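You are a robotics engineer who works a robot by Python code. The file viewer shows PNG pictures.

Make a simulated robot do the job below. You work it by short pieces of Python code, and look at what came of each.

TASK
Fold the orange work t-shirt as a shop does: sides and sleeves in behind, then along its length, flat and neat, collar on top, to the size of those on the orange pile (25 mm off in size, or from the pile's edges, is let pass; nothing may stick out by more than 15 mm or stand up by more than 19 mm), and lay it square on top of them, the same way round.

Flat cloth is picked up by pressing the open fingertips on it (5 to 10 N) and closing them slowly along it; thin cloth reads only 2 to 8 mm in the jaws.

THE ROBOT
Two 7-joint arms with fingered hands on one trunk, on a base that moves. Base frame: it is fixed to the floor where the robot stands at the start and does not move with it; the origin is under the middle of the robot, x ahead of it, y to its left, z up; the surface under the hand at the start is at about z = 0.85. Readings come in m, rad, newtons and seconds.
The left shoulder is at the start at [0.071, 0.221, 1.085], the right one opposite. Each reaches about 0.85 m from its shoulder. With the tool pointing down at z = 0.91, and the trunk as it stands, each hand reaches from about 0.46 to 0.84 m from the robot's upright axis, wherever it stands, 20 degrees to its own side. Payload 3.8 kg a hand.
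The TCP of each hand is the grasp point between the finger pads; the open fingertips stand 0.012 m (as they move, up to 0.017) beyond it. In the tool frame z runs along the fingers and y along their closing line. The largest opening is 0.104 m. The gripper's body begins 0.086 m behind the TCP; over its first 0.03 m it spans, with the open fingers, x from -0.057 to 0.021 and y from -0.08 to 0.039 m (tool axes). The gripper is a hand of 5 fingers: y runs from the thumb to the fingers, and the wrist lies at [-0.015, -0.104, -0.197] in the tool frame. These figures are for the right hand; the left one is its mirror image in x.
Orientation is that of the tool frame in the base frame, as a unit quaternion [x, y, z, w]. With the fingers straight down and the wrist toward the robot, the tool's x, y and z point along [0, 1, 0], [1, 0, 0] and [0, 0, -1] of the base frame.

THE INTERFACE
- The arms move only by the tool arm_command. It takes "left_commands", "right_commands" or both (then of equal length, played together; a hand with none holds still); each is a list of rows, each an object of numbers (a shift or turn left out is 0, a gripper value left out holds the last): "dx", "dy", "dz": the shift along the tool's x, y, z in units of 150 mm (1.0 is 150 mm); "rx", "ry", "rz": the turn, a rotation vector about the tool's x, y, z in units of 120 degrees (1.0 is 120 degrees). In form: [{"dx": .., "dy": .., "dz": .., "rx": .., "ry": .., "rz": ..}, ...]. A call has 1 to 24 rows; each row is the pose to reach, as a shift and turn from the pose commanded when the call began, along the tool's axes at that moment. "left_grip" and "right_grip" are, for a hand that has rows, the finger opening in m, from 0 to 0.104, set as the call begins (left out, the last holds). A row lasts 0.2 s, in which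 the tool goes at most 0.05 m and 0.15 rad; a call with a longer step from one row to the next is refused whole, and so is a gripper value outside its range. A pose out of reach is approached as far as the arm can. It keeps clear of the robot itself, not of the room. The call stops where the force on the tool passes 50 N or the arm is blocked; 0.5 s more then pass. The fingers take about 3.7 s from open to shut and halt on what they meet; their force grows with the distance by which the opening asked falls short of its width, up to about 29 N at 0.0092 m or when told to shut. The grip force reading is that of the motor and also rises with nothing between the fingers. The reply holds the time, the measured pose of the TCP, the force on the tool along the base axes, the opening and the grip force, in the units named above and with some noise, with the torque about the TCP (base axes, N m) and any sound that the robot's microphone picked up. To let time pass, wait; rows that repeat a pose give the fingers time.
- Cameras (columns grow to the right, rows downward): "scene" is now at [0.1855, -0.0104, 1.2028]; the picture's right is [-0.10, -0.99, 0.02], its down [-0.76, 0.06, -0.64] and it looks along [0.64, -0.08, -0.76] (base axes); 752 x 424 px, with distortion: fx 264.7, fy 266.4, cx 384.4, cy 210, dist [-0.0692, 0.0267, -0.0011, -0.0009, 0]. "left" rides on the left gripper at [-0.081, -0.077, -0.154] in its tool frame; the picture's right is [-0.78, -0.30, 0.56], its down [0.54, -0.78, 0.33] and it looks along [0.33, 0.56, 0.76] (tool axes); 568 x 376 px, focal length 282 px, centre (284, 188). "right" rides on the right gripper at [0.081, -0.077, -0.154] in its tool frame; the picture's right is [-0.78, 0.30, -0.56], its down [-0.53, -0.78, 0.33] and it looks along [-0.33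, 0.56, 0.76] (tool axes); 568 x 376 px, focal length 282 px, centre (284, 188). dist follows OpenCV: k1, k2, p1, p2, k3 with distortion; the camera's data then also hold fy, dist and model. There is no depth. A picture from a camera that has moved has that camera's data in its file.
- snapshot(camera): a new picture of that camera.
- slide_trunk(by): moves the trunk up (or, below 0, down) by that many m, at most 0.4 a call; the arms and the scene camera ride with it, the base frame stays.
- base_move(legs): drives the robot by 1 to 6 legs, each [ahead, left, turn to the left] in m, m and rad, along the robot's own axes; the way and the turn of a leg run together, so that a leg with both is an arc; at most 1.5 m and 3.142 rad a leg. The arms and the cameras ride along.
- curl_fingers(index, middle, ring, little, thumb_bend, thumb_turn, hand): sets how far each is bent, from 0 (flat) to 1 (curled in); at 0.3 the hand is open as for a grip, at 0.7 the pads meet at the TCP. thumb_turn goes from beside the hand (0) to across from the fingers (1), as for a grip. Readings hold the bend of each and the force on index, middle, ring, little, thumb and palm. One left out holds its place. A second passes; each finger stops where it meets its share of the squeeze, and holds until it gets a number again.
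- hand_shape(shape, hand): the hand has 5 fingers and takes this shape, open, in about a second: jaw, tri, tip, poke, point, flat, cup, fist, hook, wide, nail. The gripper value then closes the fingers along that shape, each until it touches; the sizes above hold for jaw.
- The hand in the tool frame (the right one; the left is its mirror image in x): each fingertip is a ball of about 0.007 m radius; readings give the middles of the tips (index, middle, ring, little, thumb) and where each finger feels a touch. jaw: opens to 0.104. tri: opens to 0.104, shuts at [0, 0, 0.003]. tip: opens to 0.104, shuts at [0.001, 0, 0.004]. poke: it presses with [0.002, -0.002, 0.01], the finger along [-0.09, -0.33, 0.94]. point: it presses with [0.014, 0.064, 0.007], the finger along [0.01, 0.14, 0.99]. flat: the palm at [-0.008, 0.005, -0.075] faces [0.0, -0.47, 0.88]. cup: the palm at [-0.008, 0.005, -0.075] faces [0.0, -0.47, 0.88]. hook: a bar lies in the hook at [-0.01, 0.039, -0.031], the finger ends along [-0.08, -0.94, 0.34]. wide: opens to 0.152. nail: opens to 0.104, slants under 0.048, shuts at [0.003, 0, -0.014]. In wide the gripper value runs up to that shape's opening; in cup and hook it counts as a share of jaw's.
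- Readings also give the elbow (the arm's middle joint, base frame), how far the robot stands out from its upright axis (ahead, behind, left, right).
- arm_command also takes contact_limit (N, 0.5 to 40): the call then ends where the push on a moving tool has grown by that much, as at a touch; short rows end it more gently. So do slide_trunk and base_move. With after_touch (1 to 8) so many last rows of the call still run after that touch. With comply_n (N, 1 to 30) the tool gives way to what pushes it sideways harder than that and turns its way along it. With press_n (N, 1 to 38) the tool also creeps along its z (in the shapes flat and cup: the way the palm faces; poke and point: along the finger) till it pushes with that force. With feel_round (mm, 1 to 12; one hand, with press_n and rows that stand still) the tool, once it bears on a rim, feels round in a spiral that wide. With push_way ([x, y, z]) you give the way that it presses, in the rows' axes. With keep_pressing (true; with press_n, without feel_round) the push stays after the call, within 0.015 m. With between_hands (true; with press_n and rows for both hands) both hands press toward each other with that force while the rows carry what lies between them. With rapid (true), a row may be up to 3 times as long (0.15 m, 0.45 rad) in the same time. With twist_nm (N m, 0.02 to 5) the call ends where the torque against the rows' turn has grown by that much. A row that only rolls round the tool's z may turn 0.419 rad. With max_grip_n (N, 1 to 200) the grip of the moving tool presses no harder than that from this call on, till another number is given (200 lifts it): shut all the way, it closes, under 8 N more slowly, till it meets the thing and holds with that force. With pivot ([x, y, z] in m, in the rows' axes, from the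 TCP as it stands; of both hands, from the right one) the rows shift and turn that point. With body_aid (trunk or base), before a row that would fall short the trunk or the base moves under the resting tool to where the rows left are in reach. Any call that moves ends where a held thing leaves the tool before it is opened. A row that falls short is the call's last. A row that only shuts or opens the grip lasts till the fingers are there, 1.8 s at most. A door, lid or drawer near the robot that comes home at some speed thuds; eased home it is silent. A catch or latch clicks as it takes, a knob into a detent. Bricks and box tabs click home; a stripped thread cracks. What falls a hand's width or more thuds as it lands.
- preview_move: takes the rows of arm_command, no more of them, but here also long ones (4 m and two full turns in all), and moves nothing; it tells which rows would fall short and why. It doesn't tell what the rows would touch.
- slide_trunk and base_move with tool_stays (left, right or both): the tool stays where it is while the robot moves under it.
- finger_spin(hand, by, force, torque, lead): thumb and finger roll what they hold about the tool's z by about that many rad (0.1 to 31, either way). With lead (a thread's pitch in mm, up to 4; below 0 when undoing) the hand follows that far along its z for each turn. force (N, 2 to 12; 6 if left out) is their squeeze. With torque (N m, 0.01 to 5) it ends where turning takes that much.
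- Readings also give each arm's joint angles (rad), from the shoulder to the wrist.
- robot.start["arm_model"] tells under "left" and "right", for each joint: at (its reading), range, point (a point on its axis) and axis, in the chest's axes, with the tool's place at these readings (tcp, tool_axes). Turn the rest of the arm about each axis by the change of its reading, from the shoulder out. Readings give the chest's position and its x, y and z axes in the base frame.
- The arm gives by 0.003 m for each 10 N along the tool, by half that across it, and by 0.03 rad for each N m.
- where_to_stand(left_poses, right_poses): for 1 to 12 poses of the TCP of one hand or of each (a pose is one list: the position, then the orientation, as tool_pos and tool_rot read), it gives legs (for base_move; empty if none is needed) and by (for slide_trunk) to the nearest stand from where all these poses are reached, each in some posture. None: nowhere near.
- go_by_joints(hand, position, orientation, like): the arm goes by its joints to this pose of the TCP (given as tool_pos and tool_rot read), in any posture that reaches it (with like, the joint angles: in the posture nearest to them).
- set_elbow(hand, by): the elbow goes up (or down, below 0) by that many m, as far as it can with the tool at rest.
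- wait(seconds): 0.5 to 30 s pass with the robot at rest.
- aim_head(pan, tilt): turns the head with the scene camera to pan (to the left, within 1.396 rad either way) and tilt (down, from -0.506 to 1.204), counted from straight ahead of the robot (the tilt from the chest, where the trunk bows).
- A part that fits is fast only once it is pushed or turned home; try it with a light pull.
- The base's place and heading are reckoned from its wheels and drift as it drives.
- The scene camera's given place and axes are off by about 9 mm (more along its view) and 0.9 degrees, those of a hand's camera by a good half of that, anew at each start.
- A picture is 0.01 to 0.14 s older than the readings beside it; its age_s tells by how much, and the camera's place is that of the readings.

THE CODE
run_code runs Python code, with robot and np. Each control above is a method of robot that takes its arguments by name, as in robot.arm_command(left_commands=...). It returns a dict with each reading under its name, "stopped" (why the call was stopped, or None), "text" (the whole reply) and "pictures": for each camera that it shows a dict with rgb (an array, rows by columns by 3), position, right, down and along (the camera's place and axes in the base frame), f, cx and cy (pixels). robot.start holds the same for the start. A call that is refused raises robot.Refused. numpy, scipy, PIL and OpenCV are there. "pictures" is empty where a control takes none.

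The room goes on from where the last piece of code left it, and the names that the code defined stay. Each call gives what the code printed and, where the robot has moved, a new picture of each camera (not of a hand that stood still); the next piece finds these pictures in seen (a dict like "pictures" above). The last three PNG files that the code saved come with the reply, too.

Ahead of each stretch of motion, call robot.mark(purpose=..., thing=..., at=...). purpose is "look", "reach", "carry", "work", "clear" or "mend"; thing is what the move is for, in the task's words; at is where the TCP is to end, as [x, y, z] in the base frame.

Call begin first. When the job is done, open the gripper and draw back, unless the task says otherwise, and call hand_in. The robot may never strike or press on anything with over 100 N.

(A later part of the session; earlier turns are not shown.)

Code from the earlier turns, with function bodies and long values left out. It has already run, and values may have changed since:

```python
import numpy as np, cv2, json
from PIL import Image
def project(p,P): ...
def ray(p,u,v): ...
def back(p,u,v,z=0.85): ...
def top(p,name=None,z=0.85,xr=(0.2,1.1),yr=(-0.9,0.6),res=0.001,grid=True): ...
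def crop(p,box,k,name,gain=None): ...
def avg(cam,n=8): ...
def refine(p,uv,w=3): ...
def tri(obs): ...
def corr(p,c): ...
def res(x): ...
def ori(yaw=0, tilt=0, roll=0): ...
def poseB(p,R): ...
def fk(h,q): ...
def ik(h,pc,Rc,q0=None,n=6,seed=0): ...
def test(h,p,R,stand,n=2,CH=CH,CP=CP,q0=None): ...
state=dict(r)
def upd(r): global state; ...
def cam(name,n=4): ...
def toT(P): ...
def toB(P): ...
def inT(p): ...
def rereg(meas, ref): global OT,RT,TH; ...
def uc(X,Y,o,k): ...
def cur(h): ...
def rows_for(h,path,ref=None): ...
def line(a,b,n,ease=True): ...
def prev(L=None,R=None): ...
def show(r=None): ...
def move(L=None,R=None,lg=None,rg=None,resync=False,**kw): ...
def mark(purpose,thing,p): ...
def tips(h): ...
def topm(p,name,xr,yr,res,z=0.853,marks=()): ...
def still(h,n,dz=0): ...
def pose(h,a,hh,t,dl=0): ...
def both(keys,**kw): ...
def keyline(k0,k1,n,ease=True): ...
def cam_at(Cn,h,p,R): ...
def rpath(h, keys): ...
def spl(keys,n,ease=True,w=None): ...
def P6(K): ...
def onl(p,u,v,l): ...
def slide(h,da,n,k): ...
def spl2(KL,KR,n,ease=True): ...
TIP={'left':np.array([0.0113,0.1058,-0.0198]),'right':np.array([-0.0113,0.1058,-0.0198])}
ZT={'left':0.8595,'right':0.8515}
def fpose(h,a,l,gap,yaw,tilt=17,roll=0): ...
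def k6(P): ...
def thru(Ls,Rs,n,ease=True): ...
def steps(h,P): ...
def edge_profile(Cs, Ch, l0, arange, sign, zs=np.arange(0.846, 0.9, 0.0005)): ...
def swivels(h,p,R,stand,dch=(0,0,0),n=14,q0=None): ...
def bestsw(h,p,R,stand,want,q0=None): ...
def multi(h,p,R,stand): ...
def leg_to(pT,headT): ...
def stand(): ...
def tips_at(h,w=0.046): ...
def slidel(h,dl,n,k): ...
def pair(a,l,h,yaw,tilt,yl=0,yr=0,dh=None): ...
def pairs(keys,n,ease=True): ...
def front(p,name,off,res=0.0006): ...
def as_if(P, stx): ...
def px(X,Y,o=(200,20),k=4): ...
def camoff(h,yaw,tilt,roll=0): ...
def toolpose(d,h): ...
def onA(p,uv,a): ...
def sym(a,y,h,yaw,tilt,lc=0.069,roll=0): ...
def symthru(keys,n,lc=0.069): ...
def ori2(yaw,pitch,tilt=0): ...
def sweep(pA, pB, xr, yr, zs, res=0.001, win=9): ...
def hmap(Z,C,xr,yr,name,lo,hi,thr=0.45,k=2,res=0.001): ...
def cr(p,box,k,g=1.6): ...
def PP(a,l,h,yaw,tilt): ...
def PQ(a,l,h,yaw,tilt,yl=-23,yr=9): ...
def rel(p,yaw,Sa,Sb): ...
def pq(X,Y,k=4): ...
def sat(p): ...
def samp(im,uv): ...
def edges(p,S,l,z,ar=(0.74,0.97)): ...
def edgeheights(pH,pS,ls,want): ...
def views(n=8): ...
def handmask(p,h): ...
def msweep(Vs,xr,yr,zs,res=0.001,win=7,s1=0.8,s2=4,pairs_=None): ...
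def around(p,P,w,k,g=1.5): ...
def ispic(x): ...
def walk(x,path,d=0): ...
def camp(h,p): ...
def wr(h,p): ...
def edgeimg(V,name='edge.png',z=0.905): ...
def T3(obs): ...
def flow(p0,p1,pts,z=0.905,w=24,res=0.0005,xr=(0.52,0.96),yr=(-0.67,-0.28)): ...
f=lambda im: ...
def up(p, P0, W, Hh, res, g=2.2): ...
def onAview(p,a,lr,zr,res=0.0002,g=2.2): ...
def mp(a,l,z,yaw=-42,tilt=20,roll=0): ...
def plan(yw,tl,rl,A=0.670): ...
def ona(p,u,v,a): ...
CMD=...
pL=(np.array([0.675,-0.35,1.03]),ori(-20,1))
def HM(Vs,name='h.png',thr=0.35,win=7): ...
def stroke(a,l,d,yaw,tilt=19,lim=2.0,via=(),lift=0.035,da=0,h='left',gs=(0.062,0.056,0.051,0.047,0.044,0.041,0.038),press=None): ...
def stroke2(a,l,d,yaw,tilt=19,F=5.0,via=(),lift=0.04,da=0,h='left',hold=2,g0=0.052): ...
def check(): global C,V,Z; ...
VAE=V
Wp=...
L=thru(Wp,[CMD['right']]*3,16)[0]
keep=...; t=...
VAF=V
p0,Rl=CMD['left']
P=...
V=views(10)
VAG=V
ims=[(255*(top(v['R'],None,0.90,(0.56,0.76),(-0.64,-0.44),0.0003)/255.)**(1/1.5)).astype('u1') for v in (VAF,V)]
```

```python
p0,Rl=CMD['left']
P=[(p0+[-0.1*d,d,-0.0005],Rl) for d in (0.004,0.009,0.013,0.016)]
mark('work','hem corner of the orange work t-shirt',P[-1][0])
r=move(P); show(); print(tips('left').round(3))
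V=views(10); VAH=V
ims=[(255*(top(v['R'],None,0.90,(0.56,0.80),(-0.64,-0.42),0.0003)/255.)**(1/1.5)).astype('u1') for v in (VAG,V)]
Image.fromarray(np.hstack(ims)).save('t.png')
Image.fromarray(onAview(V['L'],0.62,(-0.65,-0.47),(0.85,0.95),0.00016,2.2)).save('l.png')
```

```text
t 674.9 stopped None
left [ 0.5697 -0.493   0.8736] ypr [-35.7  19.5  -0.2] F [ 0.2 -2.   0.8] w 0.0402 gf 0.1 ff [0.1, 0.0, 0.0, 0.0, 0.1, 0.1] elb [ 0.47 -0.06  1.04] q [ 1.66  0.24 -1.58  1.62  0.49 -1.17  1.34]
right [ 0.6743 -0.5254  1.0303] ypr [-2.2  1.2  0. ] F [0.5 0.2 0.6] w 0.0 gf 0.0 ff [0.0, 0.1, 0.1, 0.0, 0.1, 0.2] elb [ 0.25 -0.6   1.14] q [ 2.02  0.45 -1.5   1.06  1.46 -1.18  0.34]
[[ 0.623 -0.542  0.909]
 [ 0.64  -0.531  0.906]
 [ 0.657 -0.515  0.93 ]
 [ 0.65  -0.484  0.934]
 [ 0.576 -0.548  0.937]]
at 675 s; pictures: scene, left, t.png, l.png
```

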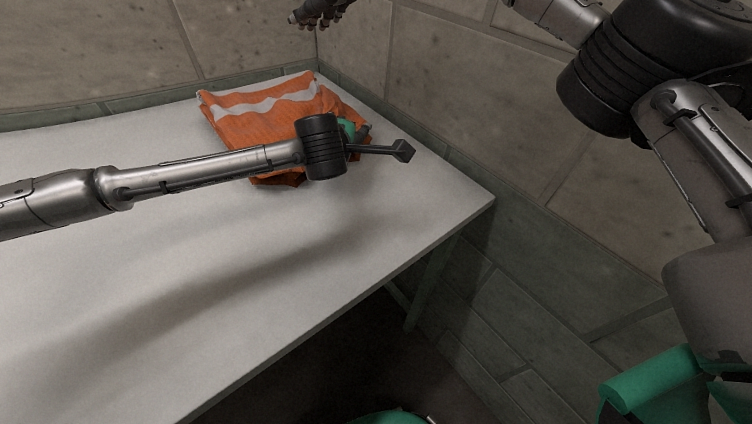

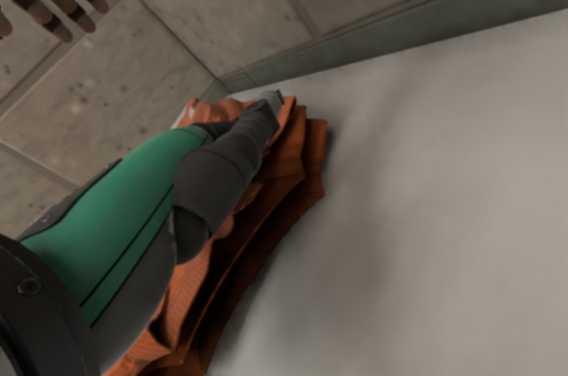

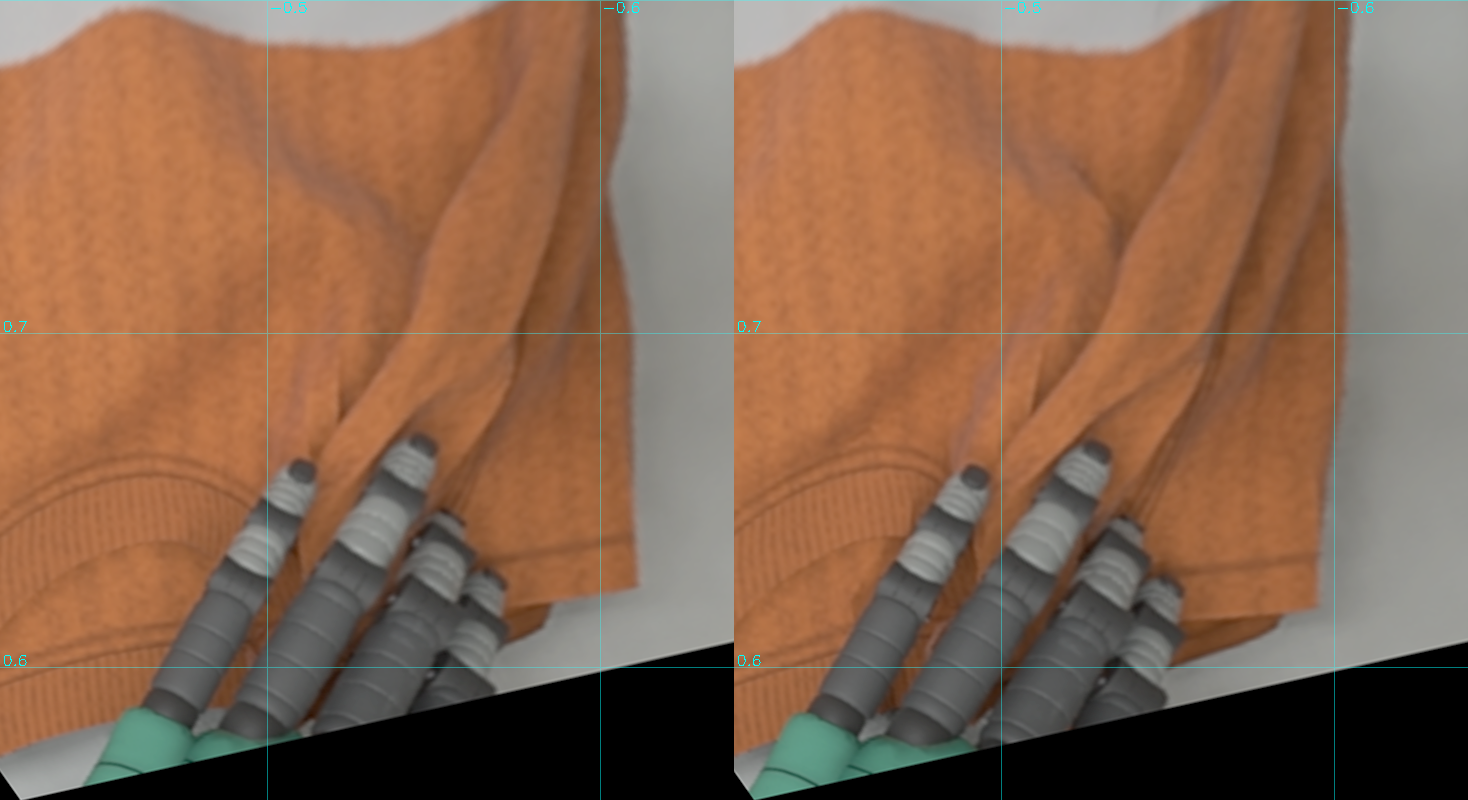

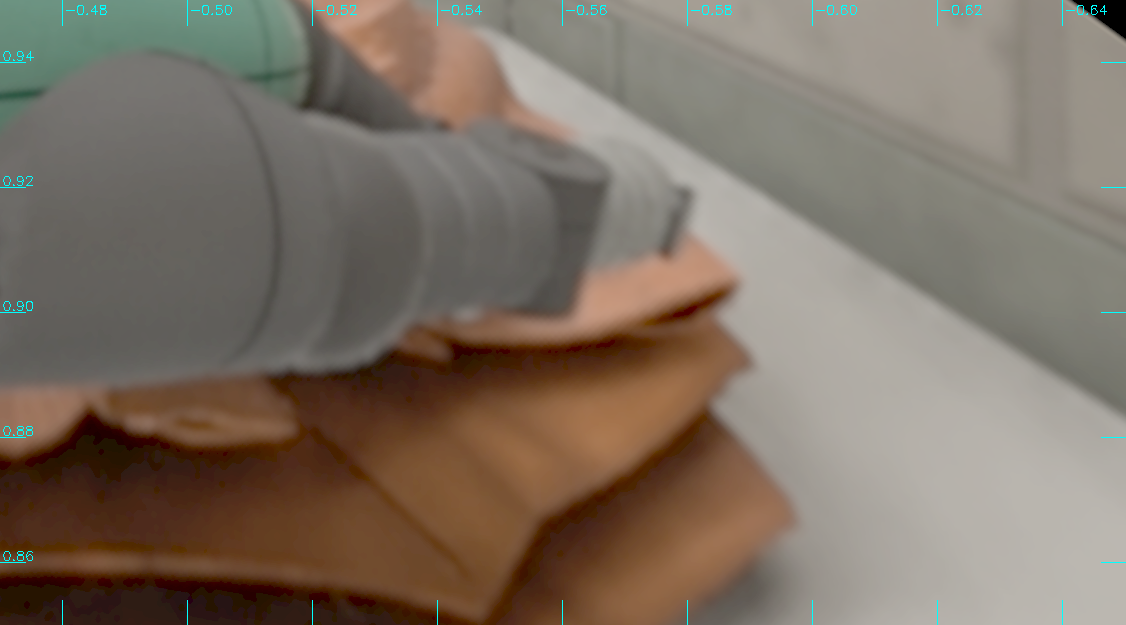

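```python
print(CMD)
print(tips('left'))
```

```text
{'left': (array([ 0.56990377, -0.49318648,  0.8729    ]), Rotation.from_matrix(array([[ 0.57997235,  0.76783336,  0.27214701],
                            [ 0.81461597, -0.54428606, -0.20038342],
                            [-0.00573525,  0.33791214, -0.94116018]]))), 'right': (array([ 0.67490859, -0.52552072,  1.0304    ]), Rotation.from_matrix(array([[ 3.89560716e-02,  9.99006860e-01,  2.16267921e-02],
                            [ 9.99240920e-01, -3.89488970e-02, -7.53022168e-04],
                            [ 9.00653875e-05,  2.16397104e-02, -9.99765830e-01]])))}
[[ 0.62297725 -0.54212476  0.90878766]
 [ 0.64017119 -0.53073874  0.90642395]
 [ 0.6570921  -0.51546694  0.93022216]
 [ 0.65003461 -0.48447273  0.93367627]
 [ 0.57550478 -0.5477159   0.93703998]]
at 675 s; pictures: none, as the robot has not moved
```

```python
V=views(8)
Image.fromarray(up(V['S'],(0.66,-0.53,0.905),0.30,0.22,0.0003,1.5)).save('s.png')
Image.fromarray((255*(top(V['R'],None,0.905,(0.52,0.96),(-0.68,-0.28),0.0005)/255.)**(1/1.3)).astype('u1')).save('t.png')
Image.fromarray(cv2.resize(V['L']['rgb'],None,fx=2,fy=2,interpolation=cv2.INTER_CUBIC)).save('l.png')
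```

```text
at 675 s; pictures: s.png, t.png, l.png
```

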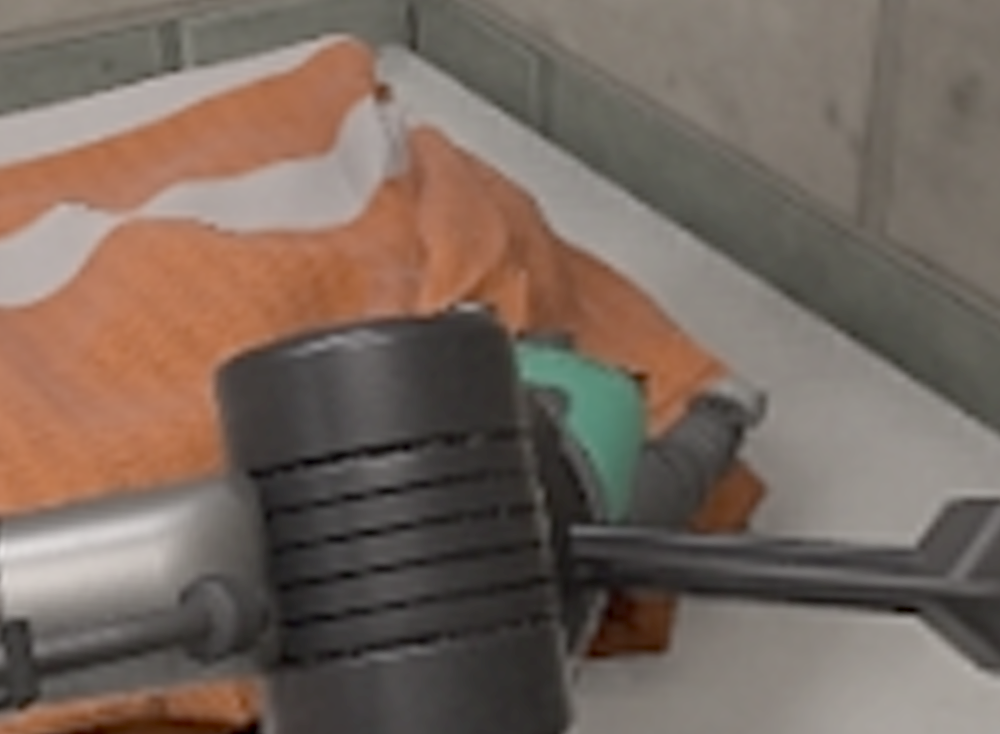

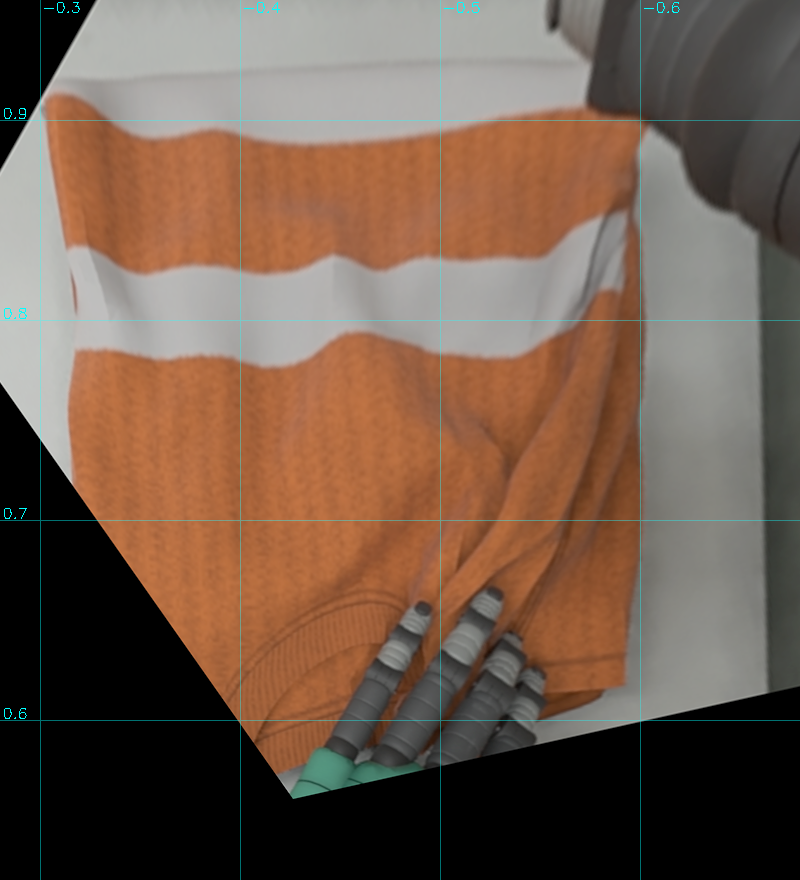

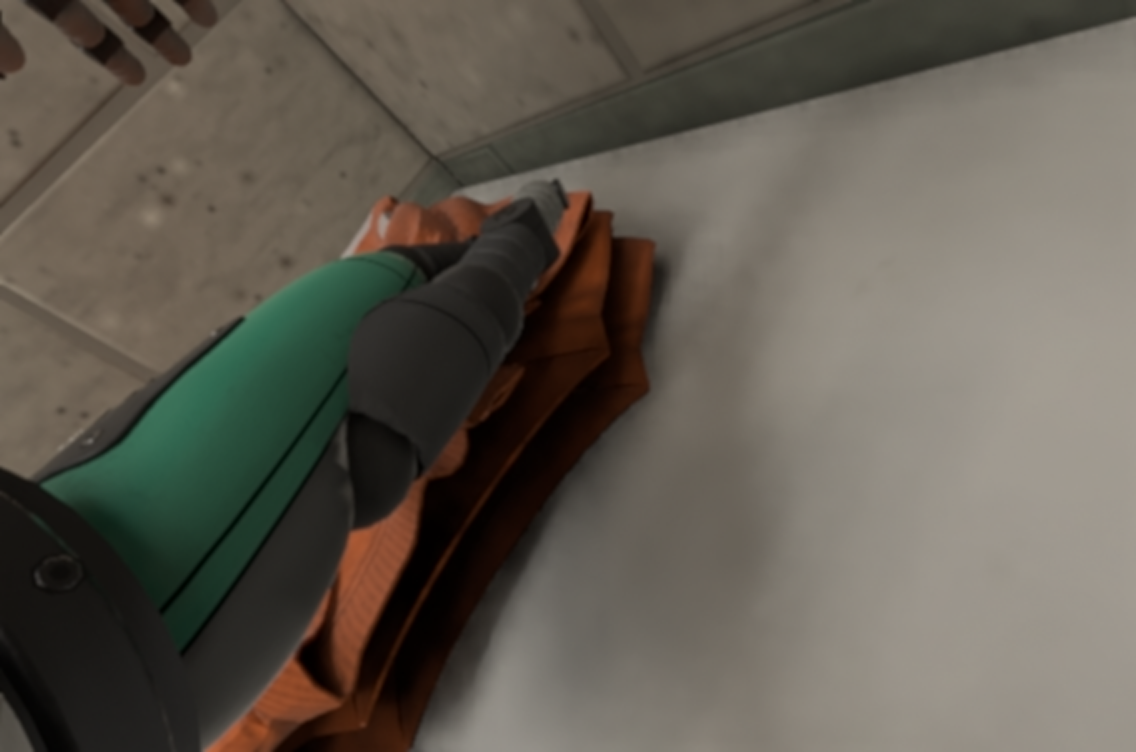

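```python
p0,R_=CMD['left']
mark('clear','orange work t-shirt',p0+[-0.005,0,0.05])
r=move([(p0+np.array(d),R_) for d in ([0,0,0.003],[0,-0.001,0.008],[0,-0.002,0.016],[-0.002,-0.003,0.028],[-0.005,-0.003,0.042],[-0.008,-0.002,0.052])])
print(r['stopped']); show(); print(tips('left'))
V=views(8)
Image.fromarray(up(V['S'],(0.66,-0.53,0.905),0.30,0.22,0.0003,1.5)).save('s.png')
Image.fromarray((255*(top(V['R'],None,0.905,(0.52,0.96),(-0.68,-0.28),0.0005)/255.)**(1/1.3)).astype('u1')).save('t.png')
```

```text
stopped in row 4 (left hand): the held thing left the tool; the commanded pose is now the measured one
t 675.9 stopped stopped in row 4 (left hand): the held thing left the tool; the commanded pose is now the measured one
left [ 0.5691 -0.4951  0.8922] ypr [-35.5  19.4  -0.2] F [ 0.  -0.9 -0.6] w 0.0402 gf 0.1 ff [0.1, 0.0, 0.0, 0.0, 0.0, 0.0] elb [ 0.47 -0.06  1.05] q [ 1.68  0.23 -1.55  1.62  0.53 -1.2   1.31]
right [ 0.6744 -0.5253  1.0304] ypr [-2.2  1.2  0. ] F [0.5 0.1 0.6] w 0.0 gf 0.0 ff [0.0, 0.1, 0.0, 0.0, 0.1, 0.0] elb [ 0.25 -0.6   1.14] q [ 2.02  0.45 -1.5   1.06  1.46 -1.18  0.34]
[[ 0.6226187  -0.54401041  0.92723811]
 [ 0.64060605 -0.53279745  0.92281491]
 [ 0.65666755 -0.51724547  0.94864404]
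 [ 0.64949628 -0.4862828   0.95214631]
 [ 0.57521758 -0.54981772  0.95556653]]
at 676 s; pictures: scene, left, s.png, t.png
```

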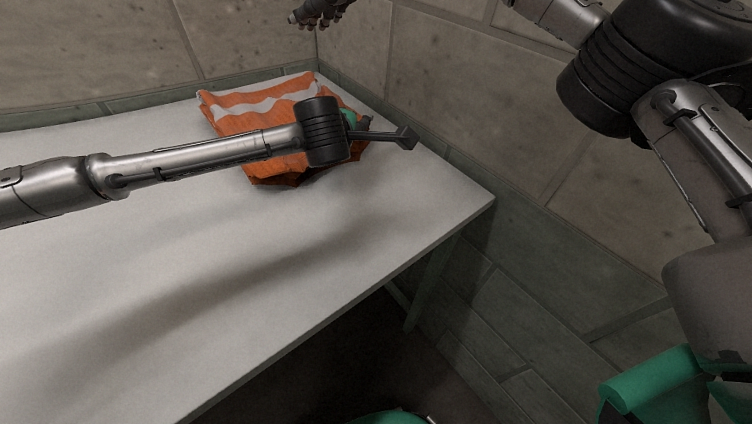

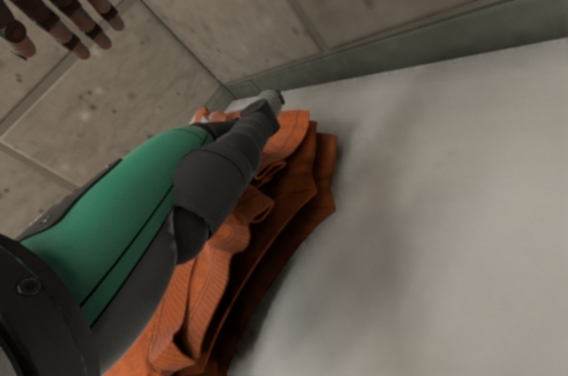

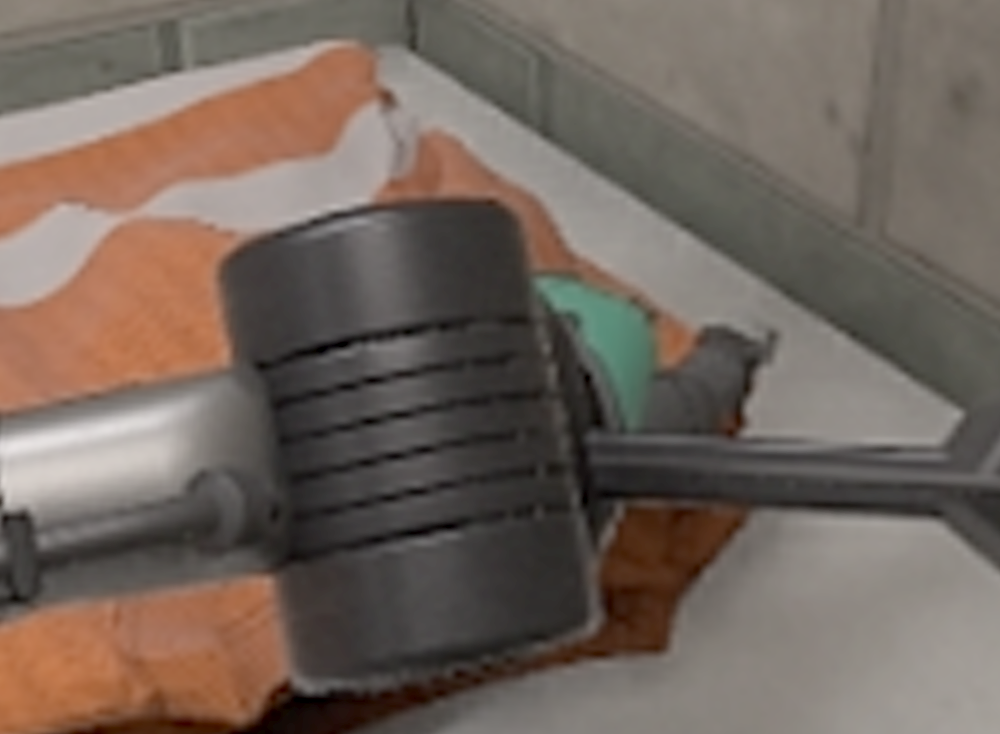

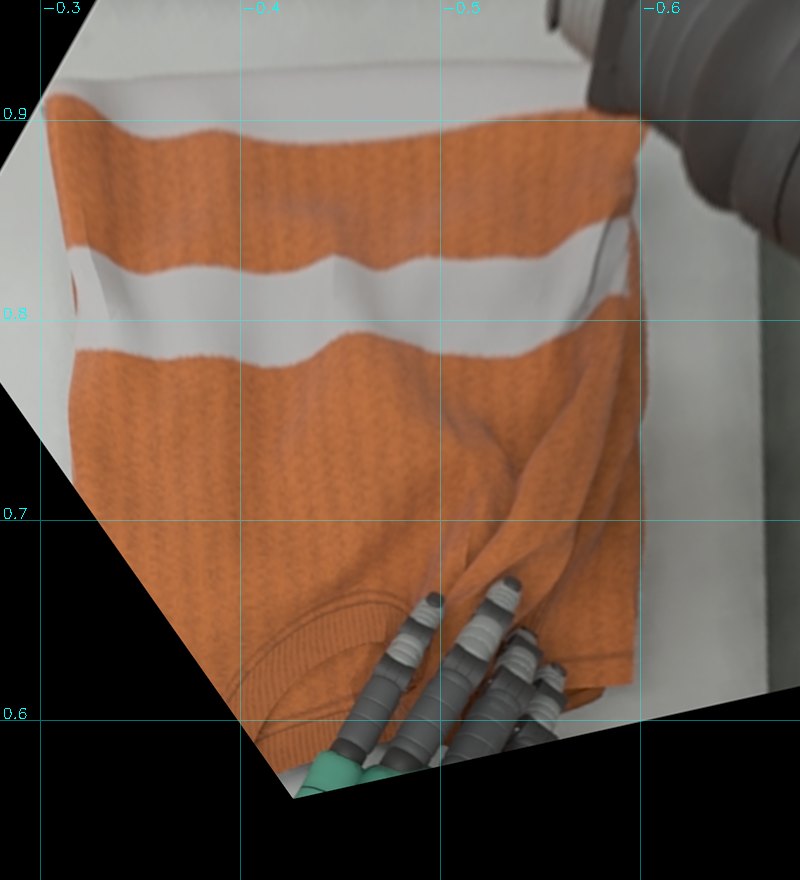

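```python
K=[(CMD['left'][0]+[-0.004,0,0.018],CMD['left'][1]),fpose('left',0.60,-0.50,0.105,-32,15)]
print(K[-1][0],CMD['left'][0])
P=thru(K,[CMD['right']]*2,5)[0]
print(prev(P,None)[:200])
mark('clear','orange work t-shirt',K[-1][0])
r=move(P); print(r['stopped'])
upd(robot.hand_shape(shape='flat',hand='left')); show(); print(tips('left'))
V=views(8)
Image.fromarray(up(V['S'],(0.66,-0.53,0.905),0.30,0.22,0.0003,1.5)).save('s.png')
Image.fromarray((255*(top(V['R'],None,0.905,(0.52,0.96),(-0.68,-0.28),0.0005)/255.)**(1/1.3)).astype('u1')).save('t.png')
```

```text
[ 0.5116916  -0.4581435   0.92499161] [ 0.56913723 -0.49509658  0.8922    ]
every row is in reach
left fingertips at the last pose, as now bent (base frame): [[0.354, -0.674, 0.955], [0.373, -0.667, 0.95], [0.395, -0.66, 0.975], [0.397, -0.628, 0.981], [0.308, -0.667, 0.985]]
None
t 678.5 stopped None
left [ 0.5122 -0.4583  0.9251] ypr [-32.3  14.9  -0.1] F [ 0.2 -1.1 -0.6] w 0.096 gf 0.1 ff [0.0, 0.1, 0.0, 0.0, 0.1, 0.0] elb [ 0.47 -0.05  1.06] q [ 1.73  0.27 -1.49  1.84  0.64 -1.45  1.37]
right [ 0.6744 -0.5254  1.0303] ypr [-2.2  1.2  0. ] F [0.2 0.1 0.2] w 0.0 gf 0.0 ff [0.1, 0.0, 0.1, 0.0, 0.0, 0.0] elb [ 0.25 -0.6   1.14] q [ 2.02  0.45 -1.5   1.06  1.46 -1.18  0.34]
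[[ 0.57926774 -0.51486347  0.97406029]
 [ 0.60073348 -0.50064977  0.9706059 ]
 [ 0.60439464 -0.4771573   0.97353673]
 [ 0.5957285  -0.44750591  0.98017774]
 [ 0.52540356 -0.51528623  0.98527108]]
at 678 s; pictures: scene, left, s.png, t.png
```

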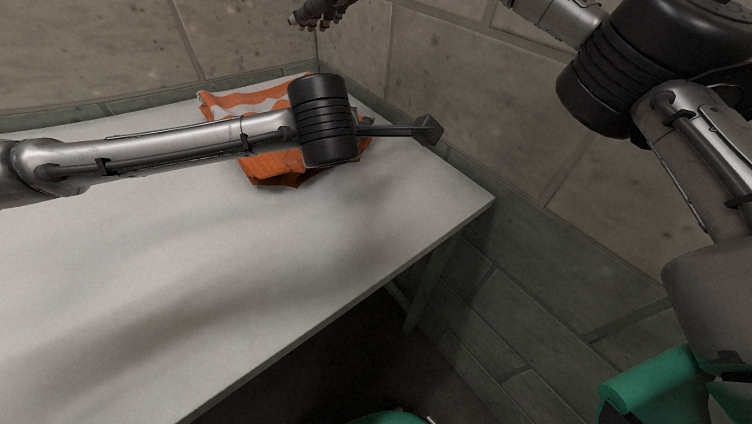

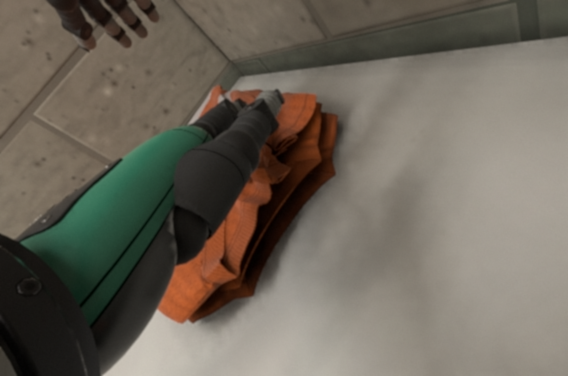

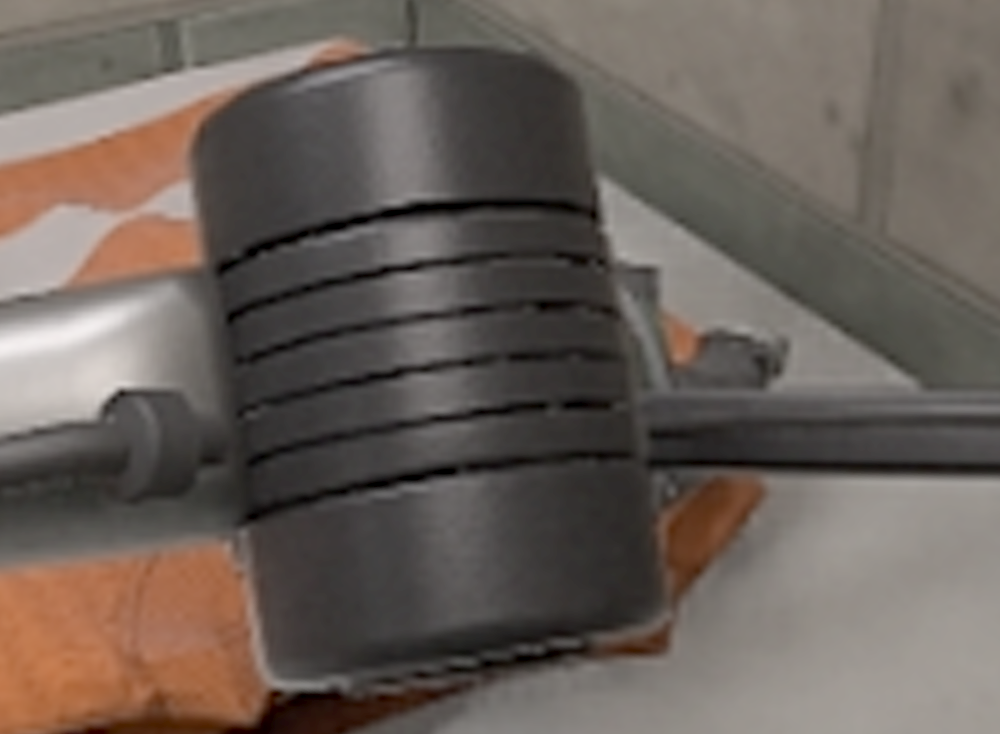

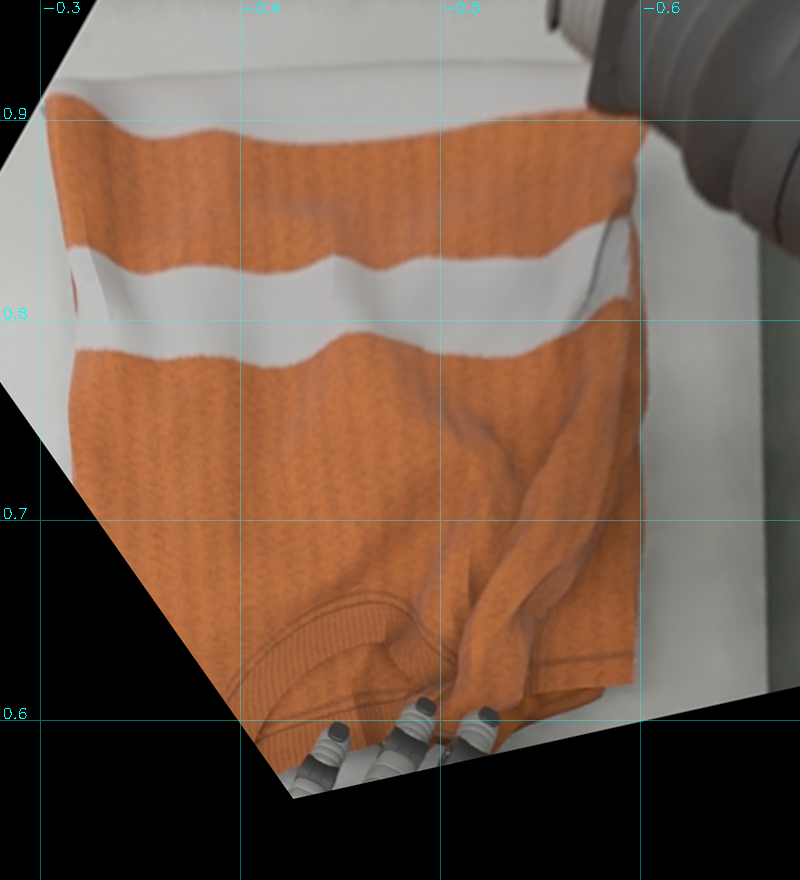

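```python
V=views(12); VAI=V
Image.fromarray(up(V['L'],(0.61,-0.53,0.905),0.20,0.16,0.0002,1.6)).save('l.png')
Image.fromarray((255*(top(V['R'],None,0.915,(0.57,0.80),(-0.63,-0.42),0.00025)/255.)**(1/1.2)).astype('u1')).save('t.png')
print(V['L']['position'],V['R']['position'],V['S']['position'])
```

```text
[ 0.37320153 -0.46381635  1.04951572] [ 0.60039509 -0.44426069  1.18432181] [ 0.20237446 -0.26976746  1.20359077]
at 678 s; pictures: l.png, t.png
```

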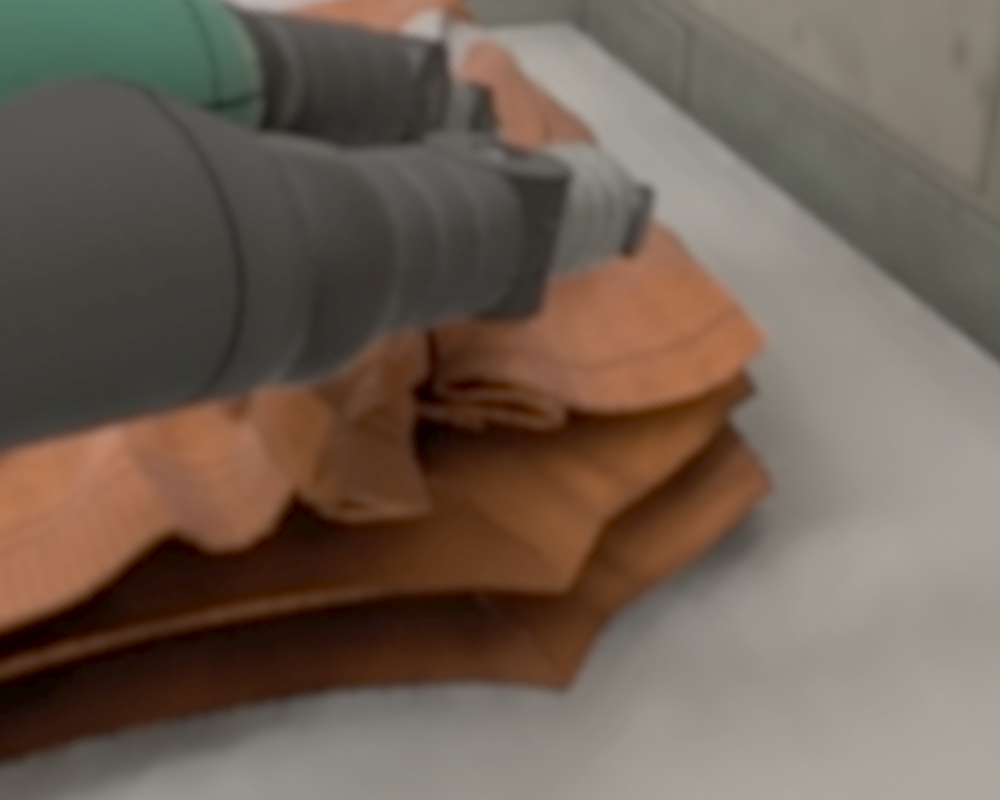

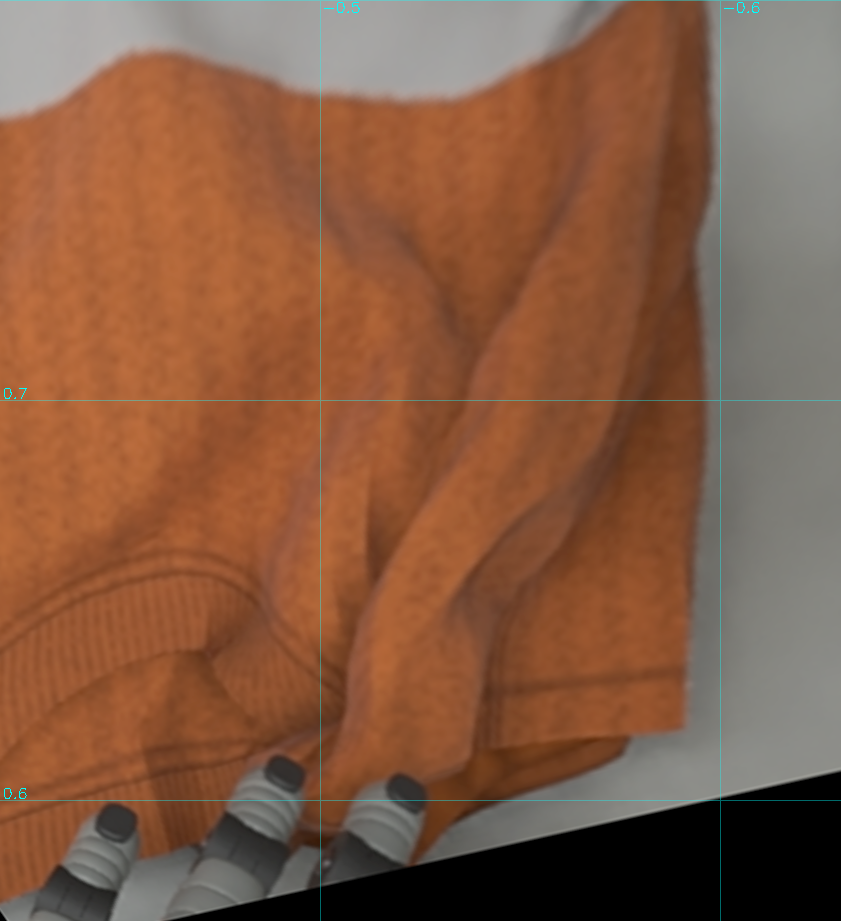

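```python
def upmap(p,P0,W,Hh,res,pts):
    f=np.array(P0)-p['position']; d=np.linalg.norm(f); f/=d; rt=np.cross(f,[0,0,1]); rt/=np.linalg.norm(rt); u=np.cross(rt,f)
    q=np.array(pts)-p['position']; q=q*(d/(q@f))[:,None]
    return np.stack([(q@rt+W/2)/res,(Hh/2-q@u)/res],-1)
P0=(0.61,-0.53,0.905)
im=up(V['L'],P0,0.20,0.16,0.0002,1.6).copy()
c=V['R']['position']
for (px,py),col in (((470,765),(255,0,0)),((686,728),(0,255,0)),((490,748),(0,0,255)),((350,700),(255,255,0)),((210,652),(0,255,255))):
    X=np.array([0.80-py*0.00025,-0.42-px*0.00025,0.915])
    zs=np.arange(0.88,0.951,0.01)
    pts=[c+(X-c)*(z-c[2])/(X[2]-c[2]) for z in zs]
    uv=upmap(V['L'],P0,0.20,0.16,0.0002,pts)
    for z,q in zip(zs,uv):
        cv2.circle(im,tuple(int(v) for v in q),3,col,-1); cv2.putText(im,f'{(z-0.85)*1000:.0f}',(int(q[0])+4,int(q[1])+4),0,0.4,col,1)
Image.fromarray(im).save('l.png')
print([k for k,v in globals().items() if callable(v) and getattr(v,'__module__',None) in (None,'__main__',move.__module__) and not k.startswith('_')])
print(ZT,TIP)
```

```text
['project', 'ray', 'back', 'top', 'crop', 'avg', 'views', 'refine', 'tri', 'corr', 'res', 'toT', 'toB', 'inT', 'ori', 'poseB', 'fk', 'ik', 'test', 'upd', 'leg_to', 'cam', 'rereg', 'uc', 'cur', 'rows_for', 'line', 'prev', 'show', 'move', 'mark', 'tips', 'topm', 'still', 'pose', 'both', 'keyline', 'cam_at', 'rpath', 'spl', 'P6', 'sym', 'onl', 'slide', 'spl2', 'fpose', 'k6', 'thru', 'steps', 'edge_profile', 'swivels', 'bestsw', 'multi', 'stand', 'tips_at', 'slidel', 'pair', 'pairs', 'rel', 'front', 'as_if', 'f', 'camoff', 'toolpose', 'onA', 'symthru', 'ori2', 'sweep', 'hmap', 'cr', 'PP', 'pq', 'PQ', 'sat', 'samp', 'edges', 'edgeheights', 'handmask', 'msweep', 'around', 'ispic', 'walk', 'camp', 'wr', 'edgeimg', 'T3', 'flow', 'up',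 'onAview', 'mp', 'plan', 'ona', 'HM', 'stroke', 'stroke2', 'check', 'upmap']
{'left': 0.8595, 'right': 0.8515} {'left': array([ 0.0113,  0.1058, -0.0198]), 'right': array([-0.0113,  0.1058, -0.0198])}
at 678 s; pictures: l.png
```

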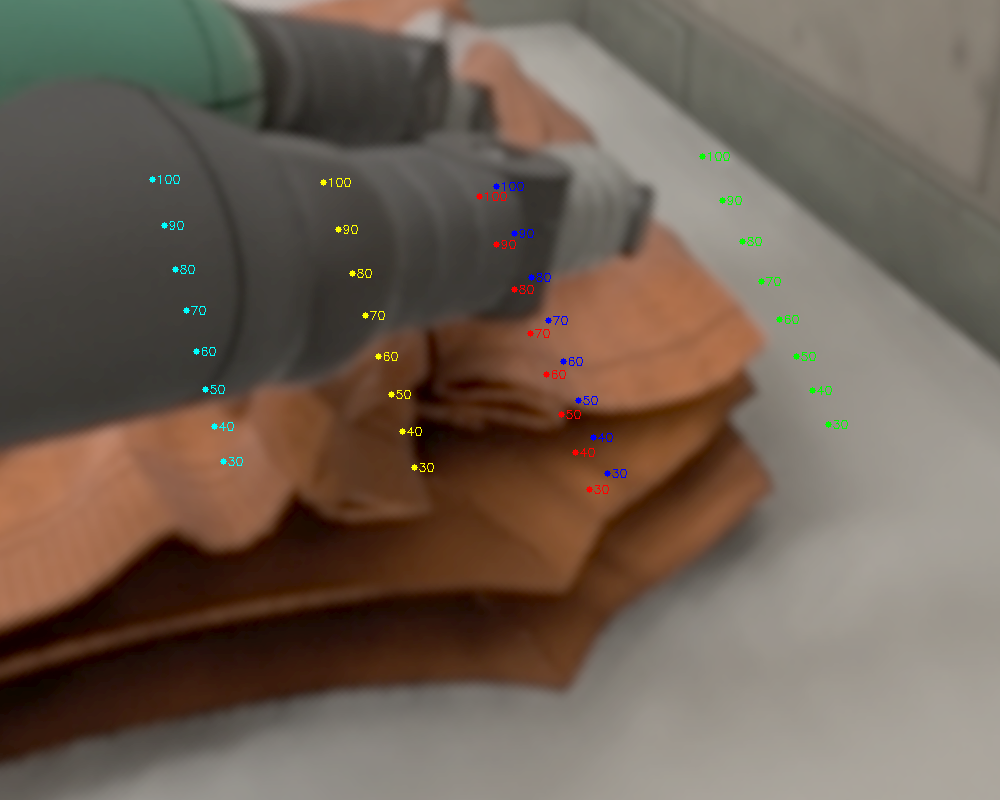

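```python
def wrist(h,P): return P[0]+P[1].apply([0.015 if h=='left' else -0.015,-0.104,-0.197])
print(wrist('left',CMD['left']),wrist('right',CMD['right']))
Rup=(CMD['right'][0]+[0,0,0.10],CMD['right'][1])
for yaw,tilt in ((-90,5),(-80,5),(-70,5),(-80,12),(-70,12),(-60,10)):
    R_=ori(yaw,tilt)
    K=[(np.array([0.60,-0.50,0.985]),R_),(np.array([0.628,-0.523,0.937]),R_),(np.array([0.628,-0.585,0.94]),R_)]
    t=prev(K,[Rup]*3); print(yaw,tilt,wrist('left',K[-1]).round(3),t[:260].replace('\n',' | '))
```

```text
[ 0.3912089  -0.36516988  1.08836182] [ 0.56616706 -0.53631031  1.22510199]
-90 5 [ 0.643 -0.464  1.127] left hand would fall short: row 3 (row 3: the arm is stretched; short by 0.048 m and 0.0 rad; no clear posture reaches the last pose from here; it does with the base 0.1 m ahead and 0.0 to the left; it does with the tool turned by [-0.471, -0.209, 0.035] rad a
-80 5 [ 0.622 -0.463  1.127] left hand would fall short: row 3 (row 3: the arm is stretched; short by 0.025 m and 0.0 rad; the last pose is in reach with the trunk moved by -0.15 m; with body_aid the robot looks for a place from which the rows are in reach) | left fingertips at the last pos
-70 5 [ 0.601 -0.466  1.127] left hand would fall short: row 3 (row 3: joint 2 at its end (1 is at the shoulder); short by 0.009 m and 0.0 rad; the last pose is in reach with the trunk moved by -0.15 m; with body_aid the robot looks for a place from which the rows are in reach) | left finge
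-80 12 [ 0.618 -0.442  1.111] every row is in reach | left fingertips at the last pose, as now bent (base frame): [[0.35, -0.854, 0.985], [0.371, -0.869, 0.981], [0.394, -0.864, 0.985], [0.419, -0.845, 0.992], [0.33, -0.806, 0.998]] | right fingertips at the last pose, as now bent (base frame)
-70 12 [ 0.593 -0.446  1.111] every row is in reach | left fingertips at the last pose, as now bent (base frame): [[0.366, -0.858, 0.985], [0.388, -0.869, 0.981], [0.411, -0.859, 0.985], [0.432, -0.837, 0.992], [0.337, -0.814, 0.998]] | right fingertips at the last pose, as now bent (base fram
-60 10 [ 0.573 -0.459  1.116] every row is in reach | left fingertips at the last pose, as now bent (base frame): [[0.381, -0.86, 0.982], [0.406, -0.867, 0.977], [0.426, -0.854, 0.982], [0.443, -0.828, 0.99], [0.346, -0.822, 0.996]] | right fingertips at the last pose, as now bent (base frame)
at 678 s; pictures: scene
```

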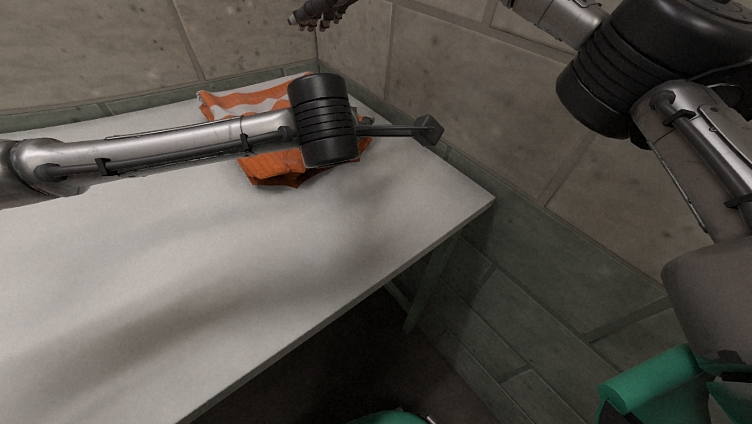

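```python
Rup=(CMD['right'][0]+[-0.01,0.0,0.13],CMD['right'][1])
Rmid=(CMD['right'][0]+[-0.007,0.0,0.095],CMD['right'][1])
KL=[(np.array([0.548,-0.475,0.958]),ori(-52,12)),(np.array([0.615,-0.515,0.978]),ori(-80,6))]
PL,PR=thru(KL,[Rmid,Rup],12)
print(prev(PL,PR)[:200])
for a_,b_ in zip(PL,PR):
    camR=b_[0]+b_[1].apply([0.081,-0.077,-0.154]); print(np.linalg.norm(wr('left',a_)-camR).round(3),np.linalg.norm(wr('left',a_)-wr('right',b_)).round(3),np.linalg.norm(a_[0]+a_[1].apply(TIP['left'])-b_[0]-b_[1].apply(TIP['right'])).round(3),end=' | ')
```

```text
every row is in reach
left fingertips at the last pose, as now bent (base frame): [[0.362, -0.788, 1.013], [0.383, -0.803, 1.008], [0.406, -0.798, 1.013], [0.431, -0.78, 1.023], [0.342, -0.741, 1.031]
0.239 0.282 0.203 | 0.237 0.284 0.205 | 0.234 0.285 0.207 | 0.229 0.285 0.209 | 0.221 0.283 0.212 | 0.212 0.28 0.214 | 0.201 0.274 0.215 | 0.189 0.267 0.218 | 0.178 0.26 0.22 | 0.168 0.254 0.223 | 0.163 0.25 0.225 | 0.159 0.247 0.227 |
at 678 s; pictures: scene
```

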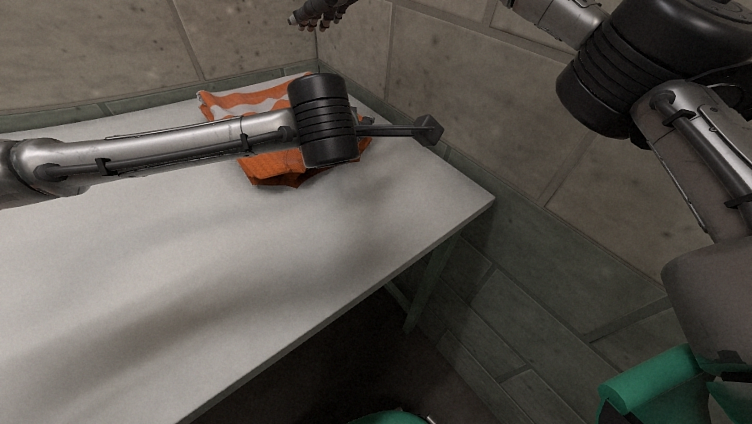

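```python
mark('mend','orange work t-shirt: right shoulder',PL[-1][0])
r=move(PL,PR); print(r['stopped'])
upd(robot.hand_shape(shape='jaw',hand='left')); show(); print(tips('left'))
V=views(10); VAJ=V
P0=(0.625,-0.53,0.915)
Image.fromarray(up(V['L'],P0,0.22,0.18,0.0002,1.4)).save('l.png')
Image.fromarray(up(V['S'],P0,0.26,0.18,0.00025,1.5)).save('s.png')
print(V['L']['position'])
```

```text
None
t 682.2 stopped None
left [ 0.6153 -0.5151  0.9772] ypr [-79.8   6.   -0.2] F [ 0.3 -0.7 -0.4] w 0.0999 gf 0.0 ff [0.1, 0.1, 0.1, 0.0, 0.0, 0.1] elb [ 0.46 -0.11  1.09] q [ 1.78  0.04 -1.22  0.9   1.51 -1.1  -0.25]
right [ 0.6645 -0.5253  1.1606] ypr [-2.2  1.3 -0.1] F [ 0.4 -0.1  0.5] w 0.0 gf 0.0 ff [0.1, 0.1, 0.0, 0.0, 0.0, 0.0] elb [ 0.26 -0.55  1.2 ] q [ 2.2   0.27 -1.38  0.71  1.5  -1.4   0.16]
[[ 0.61904998 -0.57568293  0.98207457]
 [ 0.63763942 -0.57682334  0.98125469]
 [ 0.65456705 -0.57143887  0.9840534 ]
 [ 0.67002688 -0.56255698  1.00386163]
 [ 0.59938862 -0.46519197  0.9678412 ]]
[ 0.52011784 -0.43760909  1.11829982]
at 682 s; pictures: scene, right, left, l.png, s.png
```

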